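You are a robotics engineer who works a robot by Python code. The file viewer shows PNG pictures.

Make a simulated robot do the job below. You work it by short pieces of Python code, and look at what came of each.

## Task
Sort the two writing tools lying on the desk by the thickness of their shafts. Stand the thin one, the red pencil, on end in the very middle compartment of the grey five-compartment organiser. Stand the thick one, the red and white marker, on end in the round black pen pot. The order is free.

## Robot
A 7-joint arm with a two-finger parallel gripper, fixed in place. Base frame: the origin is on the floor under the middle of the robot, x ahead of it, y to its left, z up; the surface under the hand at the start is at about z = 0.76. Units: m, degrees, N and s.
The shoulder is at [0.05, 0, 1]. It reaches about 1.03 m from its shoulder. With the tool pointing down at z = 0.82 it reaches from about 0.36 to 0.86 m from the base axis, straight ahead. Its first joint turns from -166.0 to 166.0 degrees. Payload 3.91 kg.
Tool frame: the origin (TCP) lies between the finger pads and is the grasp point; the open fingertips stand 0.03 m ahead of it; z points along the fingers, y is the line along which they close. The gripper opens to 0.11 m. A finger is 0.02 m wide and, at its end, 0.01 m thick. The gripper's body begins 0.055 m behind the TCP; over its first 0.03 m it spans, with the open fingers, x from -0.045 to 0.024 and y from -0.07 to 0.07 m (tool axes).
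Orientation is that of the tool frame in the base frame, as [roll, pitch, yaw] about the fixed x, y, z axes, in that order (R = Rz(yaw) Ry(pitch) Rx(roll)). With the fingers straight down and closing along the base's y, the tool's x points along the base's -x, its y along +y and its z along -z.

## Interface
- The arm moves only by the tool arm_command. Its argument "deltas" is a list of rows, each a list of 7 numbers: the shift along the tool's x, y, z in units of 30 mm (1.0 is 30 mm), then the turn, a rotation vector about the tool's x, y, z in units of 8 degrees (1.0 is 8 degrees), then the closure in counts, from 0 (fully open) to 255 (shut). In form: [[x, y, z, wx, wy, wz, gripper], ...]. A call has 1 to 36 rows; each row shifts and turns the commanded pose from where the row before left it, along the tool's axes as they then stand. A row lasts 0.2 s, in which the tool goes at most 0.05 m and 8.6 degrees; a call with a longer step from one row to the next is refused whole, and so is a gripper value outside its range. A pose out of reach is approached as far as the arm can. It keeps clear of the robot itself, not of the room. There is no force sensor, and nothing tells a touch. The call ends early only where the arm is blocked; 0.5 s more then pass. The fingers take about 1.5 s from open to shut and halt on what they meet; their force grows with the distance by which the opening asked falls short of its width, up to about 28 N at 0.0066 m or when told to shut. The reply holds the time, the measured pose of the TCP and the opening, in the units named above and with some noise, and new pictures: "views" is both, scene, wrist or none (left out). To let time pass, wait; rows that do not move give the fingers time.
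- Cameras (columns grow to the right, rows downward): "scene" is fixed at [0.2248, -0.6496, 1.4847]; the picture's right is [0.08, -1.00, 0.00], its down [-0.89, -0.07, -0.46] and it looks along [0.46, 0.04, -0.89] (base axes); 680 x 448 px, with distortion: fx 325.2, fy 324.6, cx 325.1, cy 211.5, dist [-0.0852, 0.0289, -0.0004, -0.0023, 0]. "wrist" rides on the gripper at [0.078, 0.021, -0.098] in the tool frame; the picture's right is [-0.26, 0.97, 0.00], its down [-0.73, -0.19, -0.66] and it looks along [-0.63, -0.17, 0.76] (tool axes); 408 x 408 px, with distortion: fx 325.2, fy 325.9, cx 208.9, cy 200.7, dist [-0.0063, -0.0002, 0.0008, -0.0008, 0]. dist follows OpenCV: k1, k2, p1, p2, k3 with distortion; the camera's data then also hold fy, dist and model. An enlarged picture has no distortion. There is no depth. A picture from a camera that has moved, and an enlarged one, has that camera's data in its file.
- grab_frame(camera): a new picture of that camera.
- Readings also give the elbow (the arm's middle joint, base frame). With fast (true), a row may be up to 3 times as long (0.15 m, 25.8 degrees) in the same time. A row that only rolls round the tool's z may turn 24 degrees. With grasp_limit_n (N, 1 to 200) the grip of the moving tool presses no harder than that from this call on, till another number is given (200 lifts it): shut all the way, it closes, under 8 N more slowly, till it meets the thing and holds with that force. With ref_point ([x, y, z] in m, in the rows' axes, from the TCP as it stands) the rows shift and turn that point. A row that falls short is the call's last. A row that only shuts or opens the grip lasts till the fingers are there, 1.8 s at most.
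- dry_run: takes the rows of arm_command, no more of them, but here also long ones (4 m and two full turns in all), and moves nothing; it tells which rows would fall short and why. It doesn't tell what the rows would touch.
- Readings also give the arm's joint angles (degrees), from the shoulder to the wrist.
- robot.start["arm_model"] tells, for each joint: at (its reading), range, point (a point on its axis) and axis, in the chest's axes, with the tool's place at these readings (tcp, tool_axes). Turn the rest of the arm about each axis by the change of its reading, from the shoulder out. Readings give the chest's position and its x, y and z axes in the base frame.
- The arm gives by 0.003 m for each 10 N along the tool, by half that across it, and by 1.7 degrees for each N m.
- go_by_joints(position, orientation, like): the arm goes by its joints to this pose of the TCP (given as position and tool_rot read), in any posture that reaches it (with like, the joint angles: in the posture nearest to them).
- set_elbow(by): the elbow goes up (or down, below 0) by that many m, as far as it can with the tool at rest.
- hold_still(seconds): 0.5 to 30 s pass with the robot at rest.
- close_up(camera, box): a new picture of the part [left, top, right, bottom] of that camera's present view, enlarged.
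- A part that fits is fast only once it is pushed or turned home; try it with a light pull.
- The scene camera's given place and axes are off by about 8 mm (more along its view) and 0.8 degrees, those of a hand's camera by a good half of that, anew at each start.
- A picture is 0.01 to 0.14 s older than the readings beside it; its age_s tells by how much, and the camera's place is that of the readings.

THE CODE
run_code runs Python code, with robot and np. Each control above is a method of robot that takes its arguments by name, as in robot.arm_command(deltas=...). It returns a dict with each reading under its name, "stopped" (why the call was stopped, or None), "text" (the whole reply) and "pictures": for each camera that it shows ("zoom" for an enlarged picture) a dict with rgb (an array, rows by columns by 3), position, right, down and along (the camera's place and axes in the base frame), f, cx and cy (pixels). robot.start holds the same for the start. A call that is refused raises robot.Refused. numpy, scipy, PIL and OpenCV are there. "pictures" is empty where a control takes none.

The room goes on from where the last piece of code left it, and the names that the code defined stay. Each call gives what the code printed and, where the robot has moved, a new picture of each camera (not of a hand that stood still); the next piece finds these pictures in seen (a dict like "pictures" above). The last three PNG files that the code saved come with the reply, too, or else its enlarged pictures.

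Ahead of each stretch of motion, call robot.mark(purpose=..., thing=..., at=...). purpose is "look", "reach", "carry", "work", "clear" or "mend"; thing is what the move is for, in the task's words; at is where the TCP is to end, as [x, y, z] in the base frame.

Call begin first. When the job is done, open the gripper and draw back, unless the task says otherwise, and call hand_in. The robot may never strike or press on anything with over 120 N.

Request:
begin()

```text
The code runs in /workdir/runs/start0.
clock: 0.0
position: [0.2575, -0.3247, 1.0766]
tool_rot: [180.0, 0.0, -180.0]
finger_gap: 0.11
joint angles: [55.3, -4.1, -2.0, 120.1, -0.2, 64.0, -57.3]
elbow: [0.0552, -0.008, 1.4246]
chest position: [0.001, -0.0, 1.0003]
chest axes: [[1.0, 0.0, 0.0], [0.0, 1.0, 0.0], [0.0, 0.0, 1.0]]
at 0 s; pictures: scene, wrist
```

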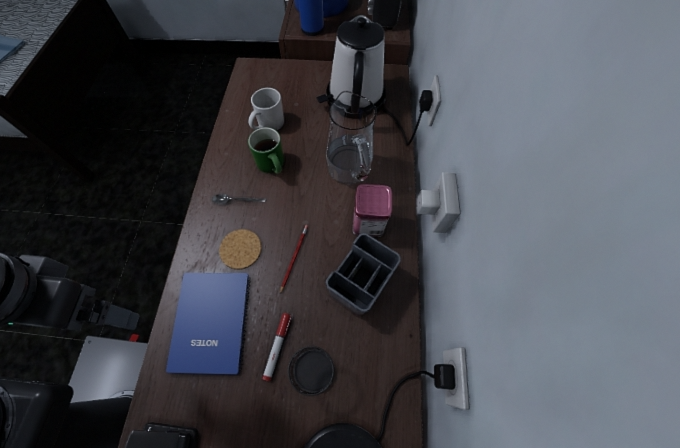

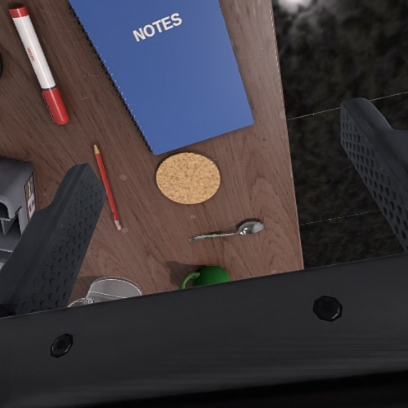

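```python
import json
print({k:(v if k!='pictures' else {c:{a:b for a,b in p.items() if a!='rgb'} for c,p in v.items()}) for k,v in robot.start.items()})
from PIL import Image
r=robot.close_up(camera='scene',box=[250,200,420,410])
print(r['text'])
z1=r['pictures']['zoom']; print({a:b for a,b in z1.items() if a!='rgb'}, z1['rgb'].shape)
Image.fromarray(z1['rgb']).save('z1.png')
r=robot.close_up(camera='scene',box=[315,225,415,325])
z2=r['pictures']['zoom']; print({a:b for a,b in z2.items() if a!='rgb'}, z2['rgb'].shape)
Image.fromarray(z2['rgb']).save('z2.png')
r=robot.close_up(camera='scene',box=[250,305,350,405])
z3=r['pictures']['zoom']; print({a:b for a,b in z3.items() if a!='rgb'}, z3['rgb'].shape)
Image.fromarray(z3['rgb']).save('z3.png')
```

```text
{'stopped': None, 'text': 'clock: 0.0\nposition: [0.2575, -0.3247, 1.0766]\ntool_rot: [180.0, 0.0, -180.0]\nfinger_gap: 0.11\njoint angles: [55.3, -4.1, -2.0, 120.1, -0.2, 64.0, -57.3]\nelbow: [0.0552, -0.008, 1.4246]\nchest position: [0.001, -0.0, 1.0003]\nchest axes: [[1.0, 0.0, 0.0], [0.0, 1.0, 0.0], [0.0, 0.0, 1.0]]', 'clock': 0.0, 'position': [0.2575, -0.3247, 1.0766], 'tool_rot': [180.0, 0.0, -180.0], 'finger_gap': 0.11, 'joint angles': [55.3, -4.1, -2.0, 120.1, -0.2, 64.0, -57.3], 'elbow': [0.0552, -0.008, 1.4246], 'chest position': [0.001, -0.0, 1.0003], 'chest axes': [[1.0, 0.0, 0.0], [0.0, 1.0, 0.0], [0.0, 0.0, 1.0]], 'pictures': {'scene': {'position': array([ 0.2248, -0.6496,  1.4847]), 'right': array([ 0.0806, -0.9967,  0.    ]), 'down': array([-0.8864, -0.0717, -0.4573]), 'along': array([ 0.4558,  0.0369, -0.8893]), 'f': 325.2, 'cx': 325.1, 'cy': 211.5, 'fy': 324.6, 'dist': array([-0.0852,  0.0289, -0.0004, -0.0023,  0.    ]), 'model': 'radial', 'age_s': 0.096}, 'wrist': {'position': array([ 0.1799, -0.3044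,  1.1738]), 'right': array([2.582e-01, 9.661e-01, 5.000e-04]), 'down': array([ 0.7294, -0.1953,  0.6556]), 'along': array([ 0.6335, -0.169 , -0.7551]), 'f': 325.2, 'cx': 208.9, 'cy': 200.7, 'fy': 325.9, 'dist': array([-0.0063, -0.0002,  0.0008, -0.0008,  0.    ]), 'model': 'radial', 'age_s': 0.047}}, 'arm_model': {'at': [55.34, -4.11, -2.05, 120.1, -0.16, 64.01, -57.32], 'range': [[-164.0, 164.0], [-84.0, 118.0], [-147.0, 147.0], [2.0, 147.0], [-164.0, 164.0], [-115.0, 115.0], [-172.0, 172.0]], 'point': [[0.05, 0.0, -0.1798], [0.05, 0.0, 0.0002], [0.0448, 0.0074, 0.1259], [0.0541, -0.0085, 0.422], [0.1255, -0.12, 0.4015], [0.2576, -0.3257, 0.2823], [0.2576, -0.3257, 0.2123]], 'axis': [[0.0, 0.0, -1.0], [0.8226, 0.5687, 0.0], [-0.0408, 0.059, 0.9974], [0.8423, 0.539, 0.0026], [0.4855, -0.7565, -0.4382], [0.8416, 0.5401, 0.0001], [0.0001, 0.0, -1.0]], 'slides': [False, False, False, False, False, False, False], 'tcp': [0.2576, -0.3258, 0.0773], 'tool_axes': [[-1.0, -0.0001, -0.0001], [-0.0001, 1.0, 0.0], [0.0001, 0.0, -1.0]]}}
2.06 times; it has an f, cx and cy of its own
{'position': array([ 0.2248, -0.6496,  1.4847]), 'right': array([ 0.0806, -0.9967,  0.    ]), 'down': array([-0.8864, -0.0717, -0.4573]), 'along': array([ 0.4558,  0.0369, -0.8893]), 'f': 669.3, 'cx': 317.6, 'cy': 23.8, 'age_s': 0.096} (449, 680, 3)
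{'position': array([ 0.2248, -0.6496,  1.4847]), 'right': array([ 0.0806, -0.9967,  0.    ]), 'down': array([-0.8864, -0.0717, -0.4573]), 'along': array([ 0.4558,  0.0369, -0.8893]), 'f': 1427.8, 'cx': 160.9, 'cy': -59.5, 'age_s': 0.096} (449, 680, 3)
{'position': array([ 0.2248, -0.6496,  1.4847]), 'right': array([ 0.0806, -0.9967,  0.    ]), 'down': array([-0.8864, -0.0717, -0.4573]), 'along': array([ 0.4558,  0.0369, -0.8893]), 'f': 1382.1, 'cx': 448.6, 'cy': -401.4, 'age_s': 0.096} (449, 680, 3)
at 0 s; pictures: z1.png, z2.png, z3.png
```

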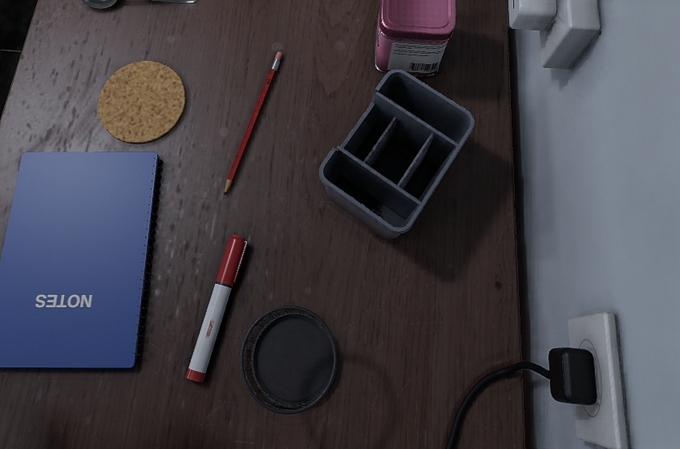

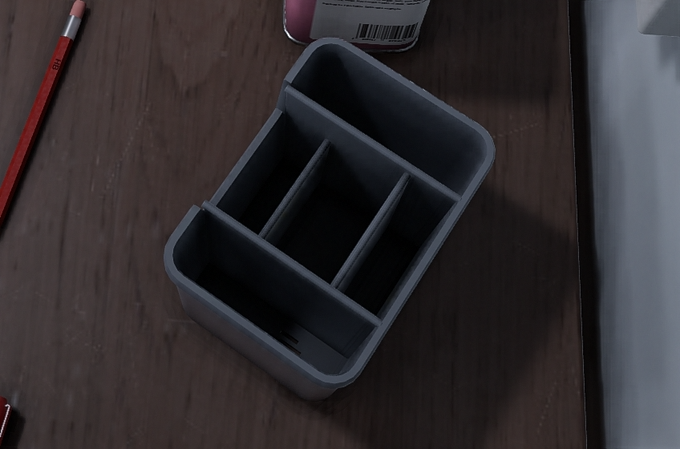

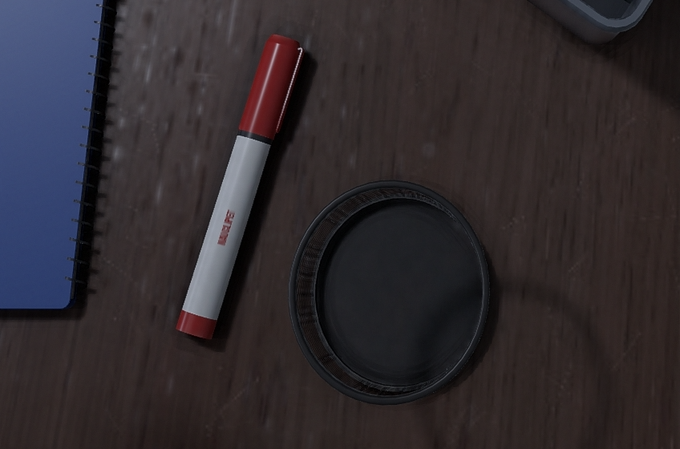

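```python
import cv2
from scipy.spatial.transform import Rotation as Rot
def ray(p,u,v):
    f=p['f']; fy=p.get('fy',f)
    if 'dist' in p and p.get('dist') is not None:
        K=np.array([[f,0,p['cx']],[0,fy,p['cy']],[0,0,1.]])
        x,y=cv2.undistortPoints(np.array([[[u,v]]],float),K,np.array(p['dist'],float))[0,0]
    else:
        x=(u-p['cx'])/f; y=(v-p['cy'])/fy
    d=x*np.array(p['right'])+y*np.array(p['down'])+np.array(p['along'])
    return np.array(p['position'],float), d/np.linalg.norm(d)
def onz(p,u,v,z):
    o,d=ray(p,u,v); return o+d*(z-o[2])/d[2]
def proj(p,X):
    X=np.atleast_2d(X)-np.array(p['position'])
    c=np.stack([X@np.array(p['right']),X@np.array(p['down']),X@np.array(p['along'])],1)
    f=p['f']; fy=p.get('fy',f)
    K=np.array([[f,0,p['cx']],[0,fy,p['cy']],[0,0,1.]])
    dist=np.array(p['dist'],float) if p.get('dist') is not None else np.zeros(5)
    return cv2.projectPoints(c,np.zeros(3),np.zeros(3),K,dist)[0][:,0]
def tri(*rays):
    A=np.zeros((3,3));b=np.zeros(3)
    for o,d in rays:
        M=np.eye(3)-np.outer(d,d);A+=M;b+=M@o
    X=np.linalg.solve(A,b)
    return X,[float(np.linalg.norm(np.cross(X-o,d))) for o,d in rays]
def zoom(cam,box,name):
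    r=robot.close_up(camera=cam,box=box); z=r['pictures']['zoom']; Image.fromarray(z['rgb']).save(name); return z
np.set_printoptions(precision=4,suppress=True)
w1=zoom('wrist',[0,0,140,140],'w1.png')
w2=zoom('wrist',[0,120,140,260],'w2.png')
w3=zoom('wrist',[130,120,280,270],'w3.png')
print(w1['rgb'].shape)
```

```text
(408, 408, 3)
at 0 s; pictures: w1.png, w2.png, w3.png
```

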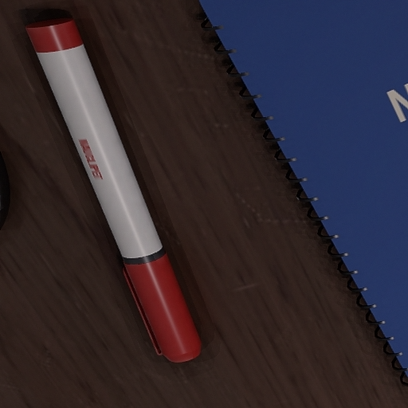

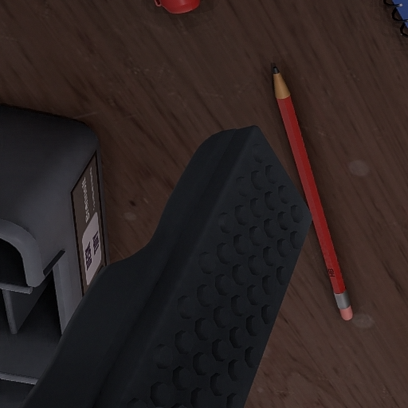

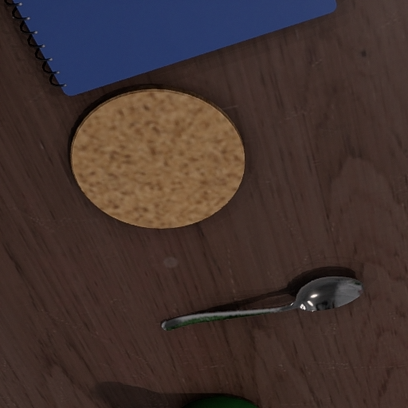

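```python
for n,a,b in [('ptip',(z1,225,193),(w2,274,63)),('peraser',(z1,280,51),(w2,348,320)),('mcap',(z3,287,37),(w1,184,360)),('mtail',(z3,194,335),(w1,50,22)),('coaster',(z1,141.5,101.5),(w3,157.5,159))]:
    print(n,tri(ray(*a),ray(*b)), onz(*a,0.764), onz(*b,0.764))
z4=zoom('scene',[262,218,337,296],'z4.png')
z5=zoom('scene',[325,232,405,316],'z5.png')
z6=zoom('scene',[280,338,345,403],'z6.png')
```

```text
ptip (array([ 0.3834, -0.5358,  0.7463]), [0.003544041696305717, 0.0035440416963057587]) [ 0.383  -0.5372  0.764 ] [ 0.3715 -0.5268  0.764 ]
peraser (array([ 0.5589, -0.5773,  0.7535]), [0.00031075227215663503, 0.00031075227215683057]) [ 0.5544 -0.5782  0.764 ] [ 0.5491 -0.5705  0.764 ]
mcap (array([ 0.339 , -0.5584,  0.758 ]), [0.0019280802138483552, 0.0019280802138484565]) [ 0.3399 -0.5585  0.764 ] [ 0.3348 -0.555   0.764 ]
mtail (array([ 0.2006, -0.5325,  0.7544]), [0.004027076972820797, 0.00402707697282074]) [ 0.2049 -0.5336  0.764 ] [ 0.1962 -0.5276  0.764 ]
coaster (array([ 0.4851, -0.4213,  0.7439]), [0.0004915923986569431, 0.0004915923986569212]) [ 0.4785 -0.4272  0.764 ] [ 0.4703 -0.416   0.764 ]
at 0 s; pictures: z4.png, z5.png, z6.png
```

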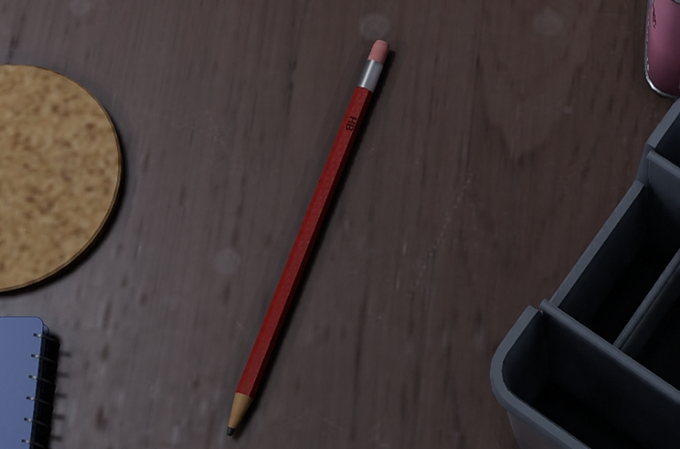

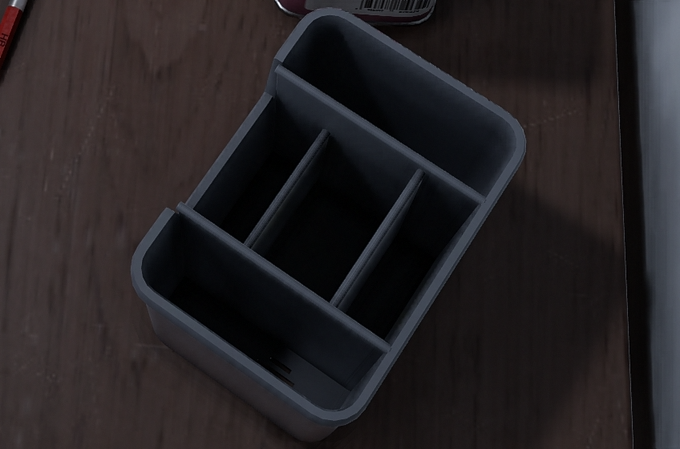

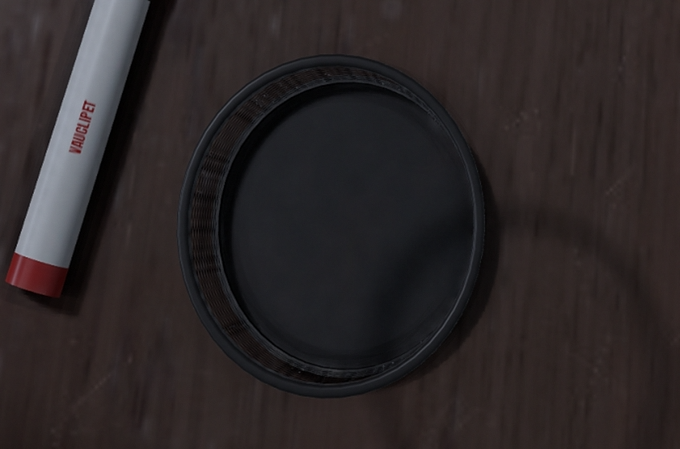

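```python
def zoomb(cam,box,name,gamma=0.6,scale=1):
    r=robot.close_up(camera=cam,box=box); z=r['pictures']['zoom']
    im=Image.fromarray((255*(z['rgb']/255.)**gamma).astype(np.uint8))
    if scale!=1: im=im.resize((int(im.width*scale),int(im.height*scale)),Image.BICUBIC)
    im.save(name); return z
za=zoomb('scene',[0,230,200,448],'a.png',0.5,1.5)
zb=zoomb('scene',[230,330,480,448],'b.png',0.5,1.5)
zc=zoomb('scene',[230,10,470,250],'c.png',0.6,1.5)
```

```text
at 0 s; pictures: a.png, b.png, c.png
```

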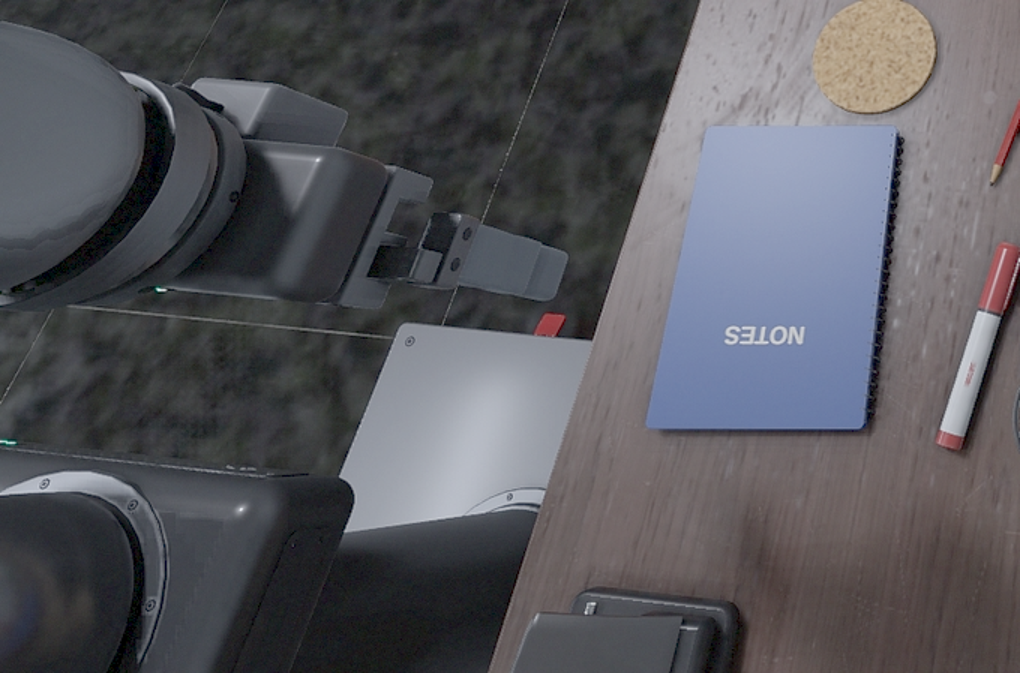

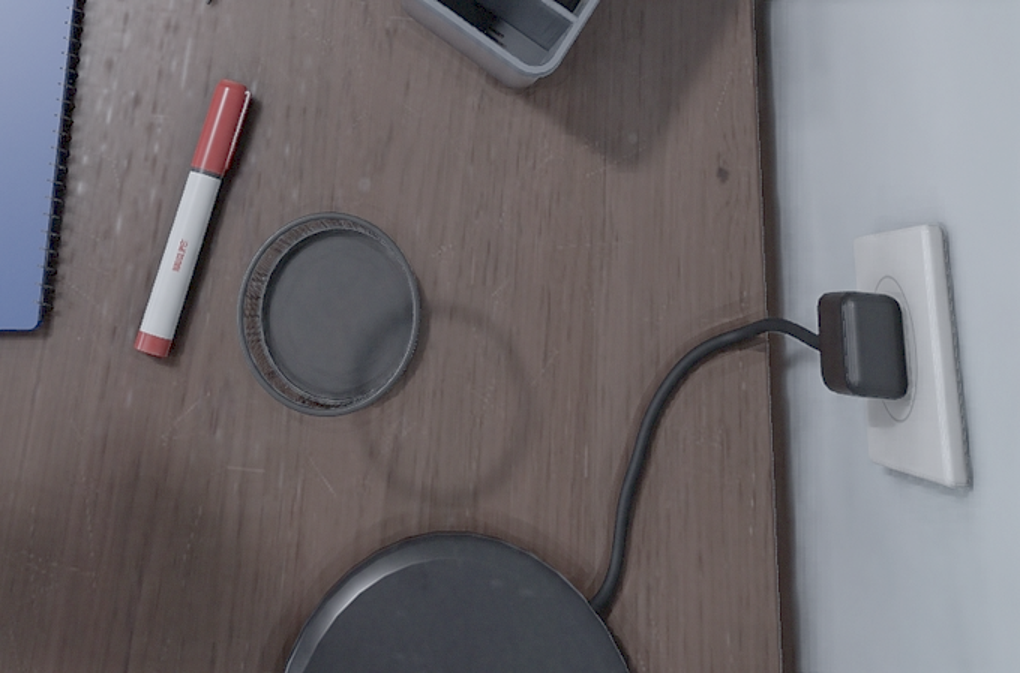

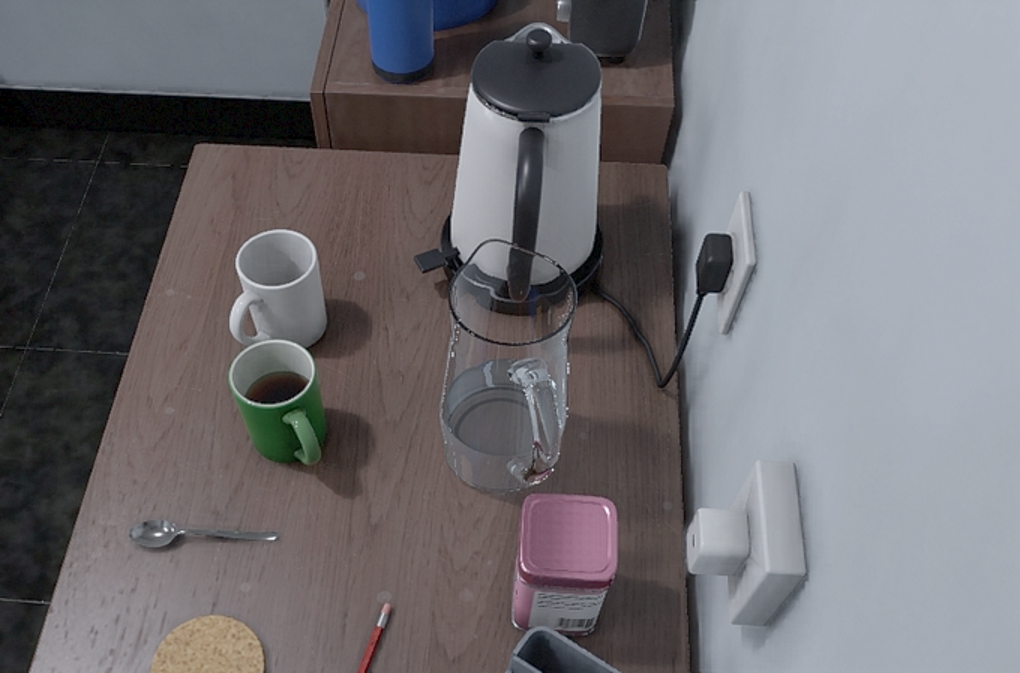

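```python
w4=zoomb('wrist',[0,150,90,290],'w4.png',0.6,2)
for z in (0.84,0.86):
    print('z',z)
    for n,(u,v) in dict(L=(131,275),B=(335,422),R=(526,135),T=(330,9),m1=(245,247),m2=(330,133),m3=(420,172),m4=(333,306),d1=(179,208),d2=(388,349),d3=(277,66),d4=(483,201)).items():
        print(n,onz(z5,u,v,z))
    print('pot',[onz(z6,u,v,z) for u,v in [(178,235),(486,215),(332,55),(338,398)]])
print('potbase',[onz(z6,u,v,0.757) for u,v in [(222,235),(478,215),(345,80),(350,375)]])
print('mug',onz(zc,275,375,0.85),'jug',onz(zc,505,430,0.76),onz(zc,513,297,0.95),'tin',onz(zc,568,540,0.85))
am=robot.start['arm_model']
def fk(q,full=False):
    R=np.eye(3);t=np.zeros(3);pts=[]
    for i in range(7):
        a=np.array(am['axis'][i]);p=np.array(am['point'][i])
        pts.append(R@p+t)
        Ri=Rot.from_rotvec(a/np.linalg.norm(a)*np.radians(q[i]-am['at'][i])).as_matrix()
        t=R@(p-Ri@p)+t;R=R@Ri
    c=np.array([0,0,1.0])
    P=R@np.array(am['tcp'])+t+c; Rt=R@np.array(am['tool_axes']).T
    return (P,Rt,np.array(pts)+c) if full else (P,Rt)
print(fk(am['at'],True))
print(proj(robot.start['pictures']['scene'],[[0.1799,-0.3044,1.1738],[0.2575,-0.3247-0.06,1.0766-0.03]]))
```

```text
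z 0.84
L [ 0.3917 -0.6375  0.84  ]
B [ 0.3435 -0.7164  0.84  ]
R [ 0.4601 -0.7892  0.84  ]
T [ 0.5081 -0.7103  0.84  ]
m1 [ 0.406  -0.6803  0.84  ]
m2 [ 0.4546 -0.7117  0.84  ]
m3 [ 0.4414 -0.7473  0.84  ]
m4 [ 0.386  -0.7146  0.84  ]
d1 [ 0.4193 -0.654   0.84  ]
d2 [ 0.3716 -0.7355  0.84  ]
d3 [ 0.4813 -0.6896  0.84  ]
d4 [ 0.4317 -0.7718  0.84  ]
pot [array([ 0.2236, -0.5829,  0.84  ]), array([ 0.2352, -0.6661,  0.84  ]), array([ 0.272 , -0.6202,  0.84  ]), array([ 0.1889, -0.6301,  0.84  ])]
z 0.86
L [ 0.3865 -0.6379  0.86  ]
B [ 0.3398 -0.7144  0.86  ]
R [ 0.4528 -0.7848  0.86  ]
T [ 0.4993 -0.7084  0.86  ]
m1 [ 0.4004 -0.6794  0.86  ]
m2 [ 0.4475 -0.7097  0.86  ]
m3 [ 0.4347 -0.7443  0.86  ]
m4 [ 0.381  -0.7126  0.86  ]
d1 [ 0.4133 -0.6539  0.86  ]
d2 [ 0.3671 -0.7329  0.86  ]
d3 [ 0.4734 -0.6883  0.86  ]
d4 [ 0.4252 -0.768   0.86  ]
pot [array([ 0.2236, -0.585 ,  0.86  ]), array([ 0.2349, -0.6656,  0.86  ]), array([ 0.2706, -0.6211,  0.86  ]), array([ 0.19  , -0.6307,  0.86  ])]
potbase [array([ 0.2245, -0.5878,  0.757 ]), array([ 0.2363, -0.6658,  0.757 ]), array([ 0.2711, -0.6212,  0.757 ]), array([ 0.1905, -0.6306,  0.757 ])]
mug [ 0.553  -0.6028  0.85  ] jug [ 0.5418 -0.9104  0.76  ] [ 0.62   -0.8646  0.95  ] tin [ 0.3798 -0.9344  0.85  ]
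(array([ 0.2576, -0.3258,  1.0773]), array([[-1.    , -0.0001,  0.0001],
       [-0.0001,  1.    ,  0.    ],
       [-0.0001,  0.    , -1.    ]]), array([[ 0.05  ,  0.    ,  0.8202],
       [ 0.05  ,  0.    ,  1.0002],
       [ 0.0448,  0.0074,  1.1259],
       [ 0.0541, -0.0085,  1.422 ],
       [ 0.1255, -0.12  ,  1.4015],
       [ 0.2576, -0.3257,  1.2823],
       [ 0.2576, -0.3257,  1.2123]]))
[[-76.5647 391.858 ]
 [126.6188 326.68  ]]
at 0 s; pictures: w4.png
```

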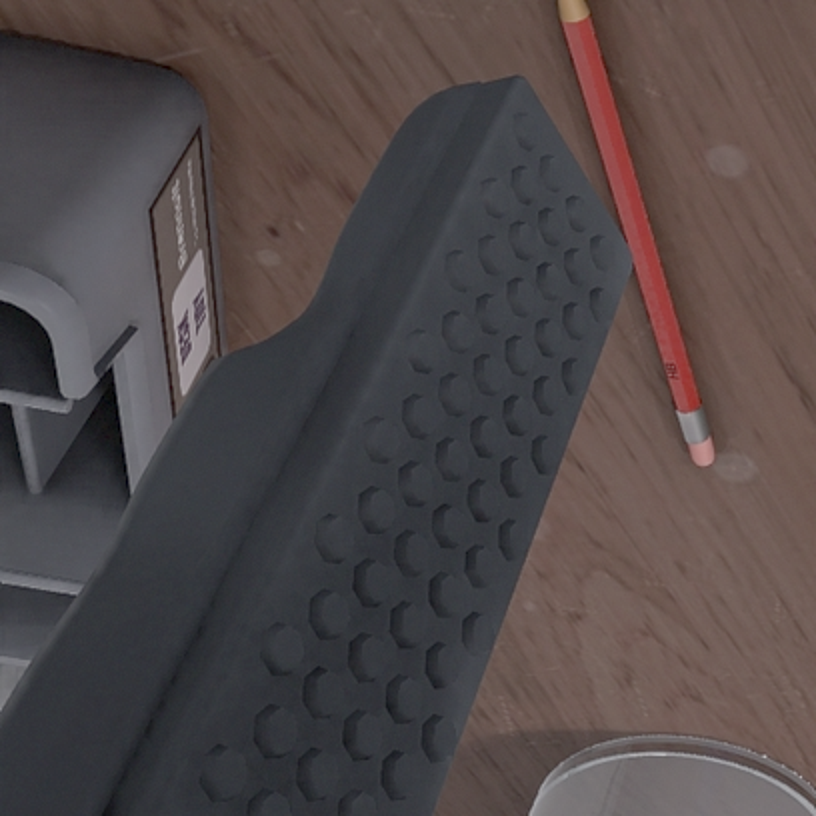

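```python
print('d1',tri(ray(z5,179,208),ray(w4,34,204)))
print('m2',tri(ray(z5,330,133),ray(w4,17.5,246)))
print('mug',onz(zc,275/1.5,375/1.5,0.85),'jug',onz(zc,505/1.5,430/1.5,0.76),onz(zc,513/1.5,297/1.5,0.95),'tin',onz(zc,568/1.5,540/1.5,0.85))
from scipy.spatial.transform import Slerp, RotationSpline
from scipy.interpolate import CubicSpline, PchipInterpolator
def Rof(r): return Rot.from_euler('xyz',r['tool_rot'],degrees=True).as_matrix()
def handR(az,tilt):
    # tool x starts along -(cos az, sin az); tilt>0 points the fingers toward azimuth az, tilt<0 away from it
    R0=np.array([[-1,0,0],[0,1,0],[0,0,-1.]])
    return Rot.from_euler('z',az,degrees=True).as_matrix()@Rot.from_euler('y',-tilt,degrees=True).as_matrix()@R0
print(handR(0,-30))
def rows_from(poses,grips,P,R):
    rows=[]
    for (p,Rn),g in zip(poses,grips):
        d=R.T@(p-P)/0.03; w=np.degrees(Rot.from_matrix(R.T@Rn).as_rotvec())/8
        rows.append([float(x) for x in d]+[float(x) for x in w]+[float(g)]); P,R=p,Rn
    return rows
def smooth_path(keys,vmax=0.035,wmax=7.0,nmin=3):
    # keys: list of (x,y,z,az,tilt,grip); returns samples on a smooth curve, eased at both ends
    K=np.array(keys,float)
    seg=[max(np.linalg.norm(K[i+1,:3]-K[i,:3])/vmax, np.degrees(Rot.from_matrix(handR(*K[i,3:5]).T@handR(*K[i+1,3:5])).magnitude())/wmax,1e-3) for i in range(len(K)-1)]
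    s=np.r_[0,np.cumsum(seg)]
    f=PchipInterpolator(s,K,axis=0)
    ss=np.linspace(0,s[-1],600); D=f(ss)
    c=[max(np.linalg.norm(D[i+1,:3]-D[i,:3])/vmax, np.degrees(Rot.from_matrix(handR(*D[i,3:5]).T@handR(*D[i+1,3:5])).magnitude())/wmax,1e-9) for i in range(599)]
    c=np.r_[0,np.cumsum(c)]
    n=max(nmin,int(np.ceil(c[-1]+1.5)))
    v=np.ones(n); 
    if n>=5: v[0]=0.45;v[1]=0.85;v[-1]=0.35;v[-2]=0.75
    else: v[0]=0.6;v[-1]=0.5
    t=np.cumsum(v)/v.sum()*c[-1]
    return f(np.interp(t,c,ss))
cmd=dict(P=np.array([0.2575,-0.325,1.077]),R=handR(0,0),key=[0.2575,-0.325,1.077,0,0,0])
def mkrows(S,P=None,R=None):
    return rows_from([(s[:3],handR(s[3],s[4])) for s in S],[np.clip(round(s[5]),0,255) for s in S],cmd['P'] if P is None else P,cmd['R'] if R is None else R)
log=[]
def run(S,**kw):
    rows=mkrows(S)
    r=robot.arm_command(deltas=rows,**kw)
    cmd['P']=np.array(S[-1][:3]);cmd['R']=handR(S[-1][3],S[-1][4]);cmd['key']=list(S[-1])
    print(r['text']); print('stopped',r['stopped'],'pos err',np.array(r['position'])-cmd['P'],'rot err',np.degrees(Rot.from_matrix(Rof(r)@cmd['R'].T).as_rotvec()))
    log.append(r); return r
test=[(0.29,-0.53,0.95,-10,-30,150),(0.27,-0.545,0.79,-10,-30,150),(0.27,-0.545,0.88,-10,-25,150),(0.25,-0.56,0.98,-40,15,150),(0.225,-0.60,0.99,-70,60,150),(0.225,-0.60,0.88,-70,60,150)]
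print(robot.dry_run(deltas=mkrows(test))['text'])
```

```text
d1 (array([ 0.416 , -0.6542,  0.8487]), [0.0007236132258204777, 0.0007236132258206627])
m2 (array([ 0.4612, -0.7137,  0.8205]), [0.0004230072614047567, 0.0004230072614047142])
mug [ 0.7366 -0.4585  0.85  ] jug [ 0.758  -0.6755  0.76  ] [ 0.7517 -0.6692  0.95  ] tin [ 0.5844 -0.7294  0.85  ]
[[-0.866  0.    -0.5  ]
 [ 0.     1.     0.   ]
 [ 0.5    0.    -0.866]]
Traceback (most recent call last):
  File "code6", line 44, in <module>
    print(robot.dry_run(deltas=mkrows(test))['text'])
                               ~~~~~~^^^^^^
  File "code6", line 35, in mkrows
    return rows_from([(s[:3],handR(s[3],s[4])) for s in S],[np.clip(round(s[5]),0,255) for s in S],cmd['P'] if P is None else P,cmd['R'] if R is None else R)
  File "code6", line 15, in rows_from
    d=R.T@(p-P)/0.03; w=np.degrees(Rot.from_matrix(R.T@Rn).as_rotvec())/8
           ~^~
TypeError: unsupported operand type(s) for -: 'tuple' and 'tuple'
at 0 s; pictures: none, as the robot has not moved
```

```python
def mkrows(S,P=None,R=None):
    S=np.array(S,float)
    return rows_from([(s[:3],handR(s[3],s[4])) for s in S],[np.clip(round(s[5]),0,255) for s in S],cmd['P'] if P is None else P,cmd['R'] if R is None else R)
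r=robot.dry_run(deltas=mkrows(test)); print(r)
rng=np.array(am['range'])
def ik(q,P,R,it=30):
    q=np.array(q,float)
    for _ in range(it):
        p,Rt=fk(q); e=np.r_[P-p,0.2*Rot.from_matrix(R@Rt.T).as_rotvec()]
        if np.linalg.norm(e)<1e-5: break
        J=np.zeros((6,7))
        for i in range(7):
            q2=q.copy();q2[i]+=0.01;p2,R2=fk(q2);J[:,i]=np.r_[p2-p,0.2*Rot.from_matrix(R2@Rt.T).as_rotvec()]/np.radians(0.01)
        q+=np.degrees(J.T@np.linalg.solve(J@J.T+1e-5*np.eye(6),e))
    return q
def simq(q,S,show=3):
    for i,s in enumerate(S):
        q2=ik(q,s[:3],handR(s[3],s[4])); dq=np.abs(q2-q).max(); q=q2
        if i%show==0 or i==len(S)-1: print(np.round(s[:5],3),np.round(q),round(dq,1),np.round(fk(q,True)[2][3],2))
    return q
q=simq(np.array(am['at']),smooth_path([cmd['key']]+test[:2]))
q=simq(q,smooth_path(test[1:]))
```

```text
{'stopped': None, 'text': 'every row is in reach', 'every row is in reach': '', 'pictures': {}}
[ 0.261 -0.34   1.074 -0.739 -2.218] [ 55.  -2.  -2. 118.  -2.  65. -56.] 2.5 [ 0.06 -0.02  1.42]
[  0.277  -0.429   1.045  -5.327 -15.982] [ 55.  15.  -2. 103. -12.  72. -47.] 5.9 [ 0.13 -0.12  1.4 ]
[  0.289  -0.51    0.987  -9.322 -27.965] [ 54.  32.  -5.  88. -19.  79. -43.] 5.5 [ 0.2  -0.21  1.33]
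[  0.286  -0.539   0.893 -10.    -30.   ] [ 55.  42.  -6.  86. -20.  73. -41.] 3.1 [ 0.23 -0.26  1.28]
[  0.272  -0.545   0.802 -10.    -30.   ] [ 56.  50.  -6.  87. -20.  65. -39.] 2.3 [ 0.24 -0.29  1.24]
[  0.27   -0.545   0.79  -10.    -30.   ] [ 56.  51.  -6.  87. -20.  64. -38.] 1.1 [ 0.24 -0.29  1.24]
[  0.27   -0.545   0.805 -10.    -29.576] [ 56.  49.  -6.  88. -20.  64. -39.] 1.6 [ 0.24 -0.29  1.25]
[  0.269  -0.545   0.901 -11.165 -21.483] [ 60.  38.  -4.  89. -16.  67. -44.] 4.1 [ 0.19 -0.25  1.31]
[  0.261  -0.551   0.952 -23.426  -5.31 ] [ 67.  30.  -1.  93.  -3.  61. -43.] 4.0 [ 0.15 -0.23  1.34]
[  0.253  -0.558   0.977 -36.461  10.285] [ 72.  24.   0.  99.   8.  48. -41.] 4.9 [ 0.11 -0.2   1.37]
[  0.244  -0.568   0.984 -48.171  26.893] [ 78.  20.   4. 109.  22.  29. -44.] 6.8 [ 0.09 -0.17  1.38]
[  0.234  -0.584   0.987 -59.428  43.817] [100.  19.  27. 117.  48.   5. -65.] 14.3 [ 0.04 -0.17  1.39]
[  0.225  -0.6     0.985 -70.     60.   ] [130.  39.  68. 124.  37. -32. -63.] 9.9 [-0.1  -0.23  1.32]
[  0.225  -0.6     0.892 -70.     60.   ] [126.  52.  63. 125.  25. -43. -62.] 3.6 [-0.12 -0.3   1.24]
[  0.225  -0.6     0.88  -70.     60.   ] [125.  54.  62. 125.  24. -44. -61.] 1.7 [-0.12 -0.31  1.23]
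at 0 s; pictures: scene, wrist
```

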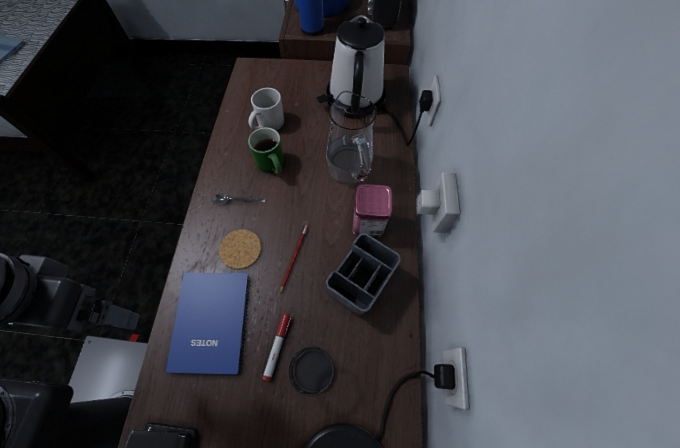

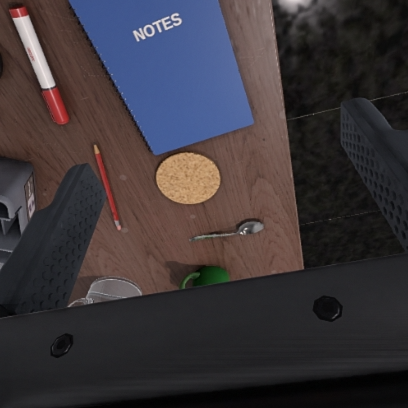

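```python
for u,v in [(432,180),(383,303)]: print('rail end',onz(za,u/1.5,v/1.5,1.0766+0.055)-np.array([0.2575,-0.3247,0]))
for u,v in [(567,255),(548,300)]: print('tip',onz(za,u/1.5,v/1.5,1.0766-0.028)-np.array([0.2575,-0.3247,0]))
pre=(0.2955,-0.5506,0.93,-10,-33,150); gr=(0.2955,-0.5506,0.79,-10,-33,150)
q=simq(np.array(am['at']),smooth_path([cmd['key'],pre,gr]),5)
print()
q2=simq(q,smooth_path([gr,(0.2955,-0.5506,0.88,-12,-31,255),(0.28,-0.56,0.97,-65,0,255),(0.235,-0.60,0.985,-105,57,255),(0.235,-0.60,0.86,-105,57,255)]),2)
print()
pp=(0.53,-0.57,0.95,-13,-25,180);pg=(0.53,-0.57,0.79,-13,-25,180)
q3=simq(q2,smooth_path([(0.235,-0.60,0.86,-105,57,255),(0.255,-0.53,0.93,-105,55,150),(0.40,-0.52,0.97,-70,5,170),pp,pg]),3)
print()
q4=simq(q3,smooth_path([pg,(0.53,-0.57,0.88,-15,-23,255),(0.50,-0.60,1.0,-65,5,255),(0.43,-0.69,1.03,-100,65,255),(0.43,-0.69,0.91,-100,65,255)]),3)
```

```text
rail end [ 0.0293 -0.0612  1.1316]
rail end [-0.0141 -0.0619  1.1316]
tip [ 0.0164 -0.073   1.0486]
tip [-0.0027 -0.0714  1.0486]
[ 0.26  -0.34   1.074 -0.67  -2.212] [ 55.  -2.  -2. 118.  -2.  65. -56.] 2.5 [ 0.06 -0.02  1.42]
[  0.286  -0.494   1.014  -7.478 -24.676] [ 54.  27.  -4.  91. -17.  78. -45.] 6.0 [ 0.18 -0.19  1.36]
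[  0.296  -0.551   0.863 -10.    -33.   ] [ 54.  48.  -6.  82. -20.  75. -40.] 3.0 [ 0.24 -0.27  1.25]
[  0.296  -0.551   0.79  -10.    -33.   ] [ 54.  54.  -6.  82. -21.  69. -37.] 1.1 [ 0.26 -0.3   1.22]

[  0.296  -0.551   0.806 -10.059 -32.899] [ 54.  52.  -6.  82. -21.  70. -38.] 1.4 [ 0.26 -0.29  1.23]
[  0.296  -0.551   0.869 -11.439 -31.53 ] [ 55.  47.  -6.  82. -19.  75. -39.] 3.0 [ 0.24 -0.27  1.26]
[  0.294  -0.552   0.919 -21.57  -25.626] [ 57.  42.  -6.  81. -13.  78. -36.] 3.7 [ 0.22 -0.26  1.29]
[  0.291  -0.553   0.94  -33.847 -19.367] [ 59.  39.  -6.  81.  -6.  77. -29.] 3.6 [ 0.2  -0.26  1.3 ]
[  0.287  -0.555   0.955 -45.973 -12.821] [ 61.  36.  -7.  83.  -0.  73. -21.] 4.0 [ 0.18 -0.25  1.32]
[  0.283  -0.558   0.965 -57.706  -5.601] [ 61.  33.  -9.  88.   4.  66. -13.] 4.1 [ 0.17 -0.23  1.33]
[  0.278  -0.561   0.972 -68.273   3.199] [ 60.  28. -11.  93.   6.  55.  -4.] 5.7 [ 0.16 -0.21  1.35]
[  0.27   -0.568   0.976 -77.108  13.766] [ 57.  25. -14. 100.   6.  42.   4.] 6.8 [ 0.16 -0.18  1.37]
[  0.262  -0.576   0.979 -85.127  24.972] [ 51.  22. -20. 106.   1.  29.  16.] 6.8 [ 0.16 -0.16  1.37]
[  0.252  -0.584   0.981 -92.677  36.499] [ 37.  23. -35. 111.  -9.  16.  35.] 10.0 [ 0.19 -0.14  1.37]
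[  0.242  -0.593   0.984 -99.891  48.24 ] [ 18.  33. -57. 115. -14.   5.  52.] 10.9 [ 0.27 -0.11  1.34]
[   0.235   -0.6      0.967 -105.      57.   ] [ 11.  46. -68. 117.  -8.  -2.  61.] 5.9 [ 0.35 -0.09  1.28]
[   0.235   -0.6      0.898 -105.      57.   ] [ 13.  54. -64. 118.  -5.  -8.  64.] 4.2 [ 0.38 -0.12  1.23]
[   0.235   -0.6      0.86  -105.      57.   ] [ 15.  59. -62. 118.  -3. -11.  66.] 1.5 [ 0.4  -0.13  1.2 ]

[   0.237   -0.589    0.87  -105.      56.959] [ 13.  57. -63. 119.  -3. -11.  65.] 1.9 [ 0.4  -0.11  1.21]
[   0.263   -0.528    0.936 -104.577   53.576] [  0.  46. -70. 125.  -5.  -1.  63.] 5.4 [ 0.36 -0.04  1.28]
[  0.314  -0.523   0.958 -94.477  35.939] [ 18.  26. -46. 116. -11.  16.  49.] 10.8 [ 0.24 -0.09  1.36]
[  0.357  -0.521   0.967 -82.823  19.273] [ 40.  24. -21. 104.   0.  35.  25.] 7.6 [ 0.2  -0.14  1.37]
[  0.403  -0.52    0.97  -69.138   4.281] [ 47.  31. -12.  90.   6.  56.   9.] 6.6 [ 0.21 -0.19  1.34]
[  0.447  -0.53    0.968 -52.003  -6.633] [49. 41. -7. 73.  4. 73. -4.] 5.9 [ 0.25 -0.23  1.29]
[  0.487  -0.547   0.965 -33.835 -15.775] [ 48.  52.  -4.  52.  -1.  90. -17.] 7.4 [ 0.29 -0.27  1.23]
[  0.525  -0.567   0.955 -15.258 -24.058] [ 46.  72.  -4.  17.  -9. 111. -35.] 17.1 [ 0.33 -0.3   1.09]
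[  0.53   -0.57    0.861 -13.    -25.   ] [ 45.  74.  -4.  25. -10. 101. -34.] 4.0 [ 0.34 -0.3   1.08]
[  0.53  -0.57   0.79 -13.   -25.  ] [ 45.  79.  -4.  26. -10.  96. -33.] 1.0 [ 0.34 -0.3   1.04]

[  0.53   -0.57    0.806 -13.064 -24.894] [ 45.  77.  -4.  27. -10.  96. -33.] 1.4 [ 0.34 -0.3   1.05]
[  0.529  -0.571   0.905 -18.184 -21.082] [ 46.  69.  -3.  28.  -7. 101. -30.] 2.9 [ 0.33 -0.3   1.11]
[  0.52   -0.58    0.958 -37.106 -12.035] [ 49.  61.  -3.  36.  -1.  94. -14.] 5.4 [ 0.3  -0.29  1.17]
[  0.508  -0.592   0.988 -55.543  -2.057] [50. 52. -4. 49.  4. 81.  2.] 5.0 [ 0.27 -0.28  1.23]
[  0.492  -0.609   1.006 -70.967  11.929] [48. 44. -9. 63.  3. 63. 15.] 7.1 [ 0.26 -0.24  1.28]
[  0.472  -0.635   1.017 -82.242  29.598] [ 41.  39. -19.  75.  -3.  42.  31.] 6.6 [ 0.26 -0.2   1.3 ]
[  0.45   -0.663   1.024 -92.041  48.14 ] [ 27.  42. -39.  82. -14.  26.  53.] 8.1 [ 0.31 -0.16  1.29]
[   0.43    -0.69     1.018 -100.      65.   ] [ 15.  56. -61.  84. -17.  16.  74.] 5.7 [ 0.39 -0.13  1.22]
[   0.43    -0.69     0.922 -100.      65.   ] [ 14.  67. -63.  86. -14.  10.  81.] 3.0 [ 0.42 -0.13  1.15]
[   0.43   -0.69    0.91 -100.     65.  ] [ 14.  68. -63.  86. -14.   9.  82.] 1.4 [ 0.43 -0.13  1.14]
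at 0 s; pictures: none, as the robot has not moved
```

```python
robot.mark(purpose='reach',thing='red and white marker',at=[0.2955,-0.549,0.79])
pre=(0.2955,-0.549,0.915,-10,-33,150)
S=smooth_path([cmd['key'],(0.285,-0.49,1.0,-8,-26,120),pre])
print(len(S)); r=run(S,views='both')
P1=r['pictures']
w5=zoom('wrist',[0,0,204,204],'w5.png'); w6=zoom('wrist',[120,0,324,204],'w6.png'); w7=zoom('wrist',[100,130,304,334],'w7.png')
```

```text
10
clock: 2.5
position: [0.2952, -0.5489, 0.9145]
tool_rot: [-179.9, -33.0, 169.6]
finger_gap: 0.0453
joint angles: [53.1, 43.5, -7.7, 80.8, -19.6, 79.0, -41.8]
elbow: [0.2367, -0.2571, 1.276]
joints allow a turn about the tool's z of: [270.0, -150.0]
chest position: [0.001, -0.0, 1.0003]
chest axes: [[1.0, 0.0, 0.0], [0.0, 1.0, 0.0], [0.0, 0.0, 1.0]]
stopped None pos err [-0.0003  0.0001 -0.0005] rot err [-0.0825  0.0149 -0.3455]
at 2 s; pictures: scene, wrist, w5.png, w6.png, w7.png
```

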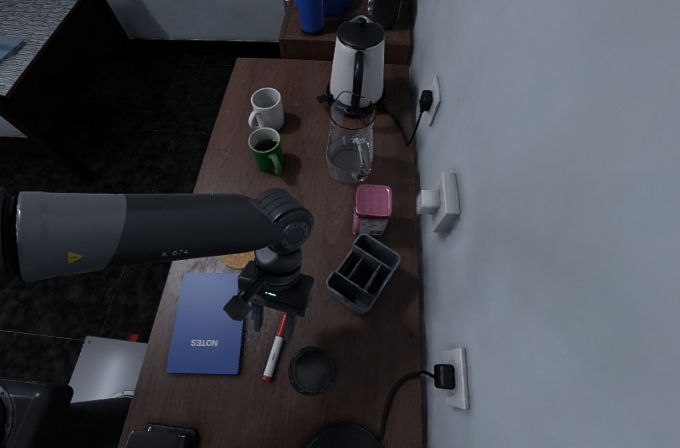

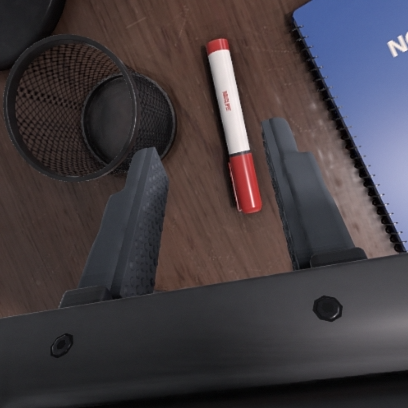

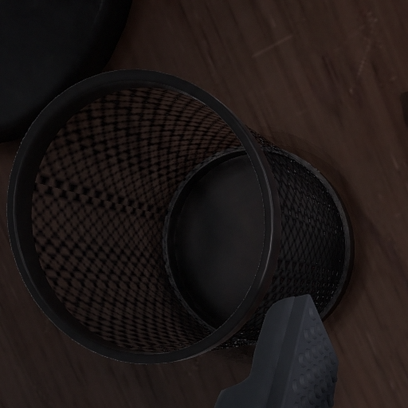

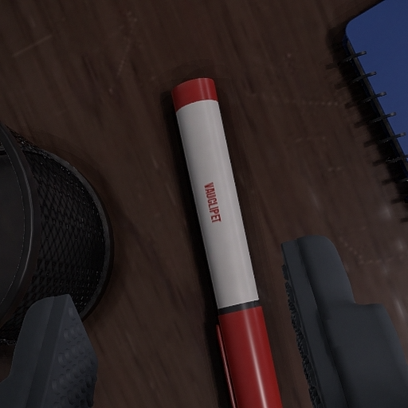

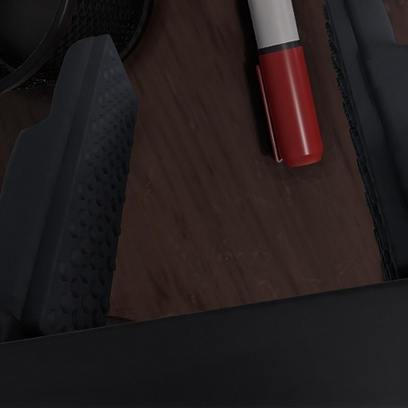

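```python
def show(z,name,gamma=0.6,scale=2,pts=None):
    im=(255*(z['rgb']/255.)**gamma).astype(np.uint8)
    im=cv2.resize(im,None,fx=scale,fy=scale,interpolation=cv2.INTER_CUBIC)
    if pts is not None:
        for u,v in pts: cv2.circle(im,(int(round((u+0.5)*scale-0.5)),int(round((v+0.5)*scale-0.5))),2,(0,255,0),-1)
    Image.fromarray(im).save(name)
def zz(cam,box): return robot.close_up(camera=cam,box=box)['pictures']['zoom']
s1=zz('scene',[215,255,335,345]); show(s1,'a.png',0.55,1.5)
w8=zz('wrist',[115,100,315,300]); show(w8,'b.png',0.55,2)
w9=zz('wrist',[200,0,408,208]); show(w9,'c.png',0.55,2)
r1=log[-1]
print({a:b for a,b in w8.items() if a!='rgb'})
```

```text
{'position': array([ 0.2862, -0.5254,  1.0373]), 'right': array([ 0.3846,  0.9123, -0.1406]), 'down': array([ 0.9189, -0.364 ,  0.1519]), 'along': array([ 0.0874, -0.1877, -0.9784]), 'f': 662.0, 'cx': 191.2, 'cy': 205.6, 'age_s': 0.022}
at 2 s; pictures: a.png, b.png, c.png
```

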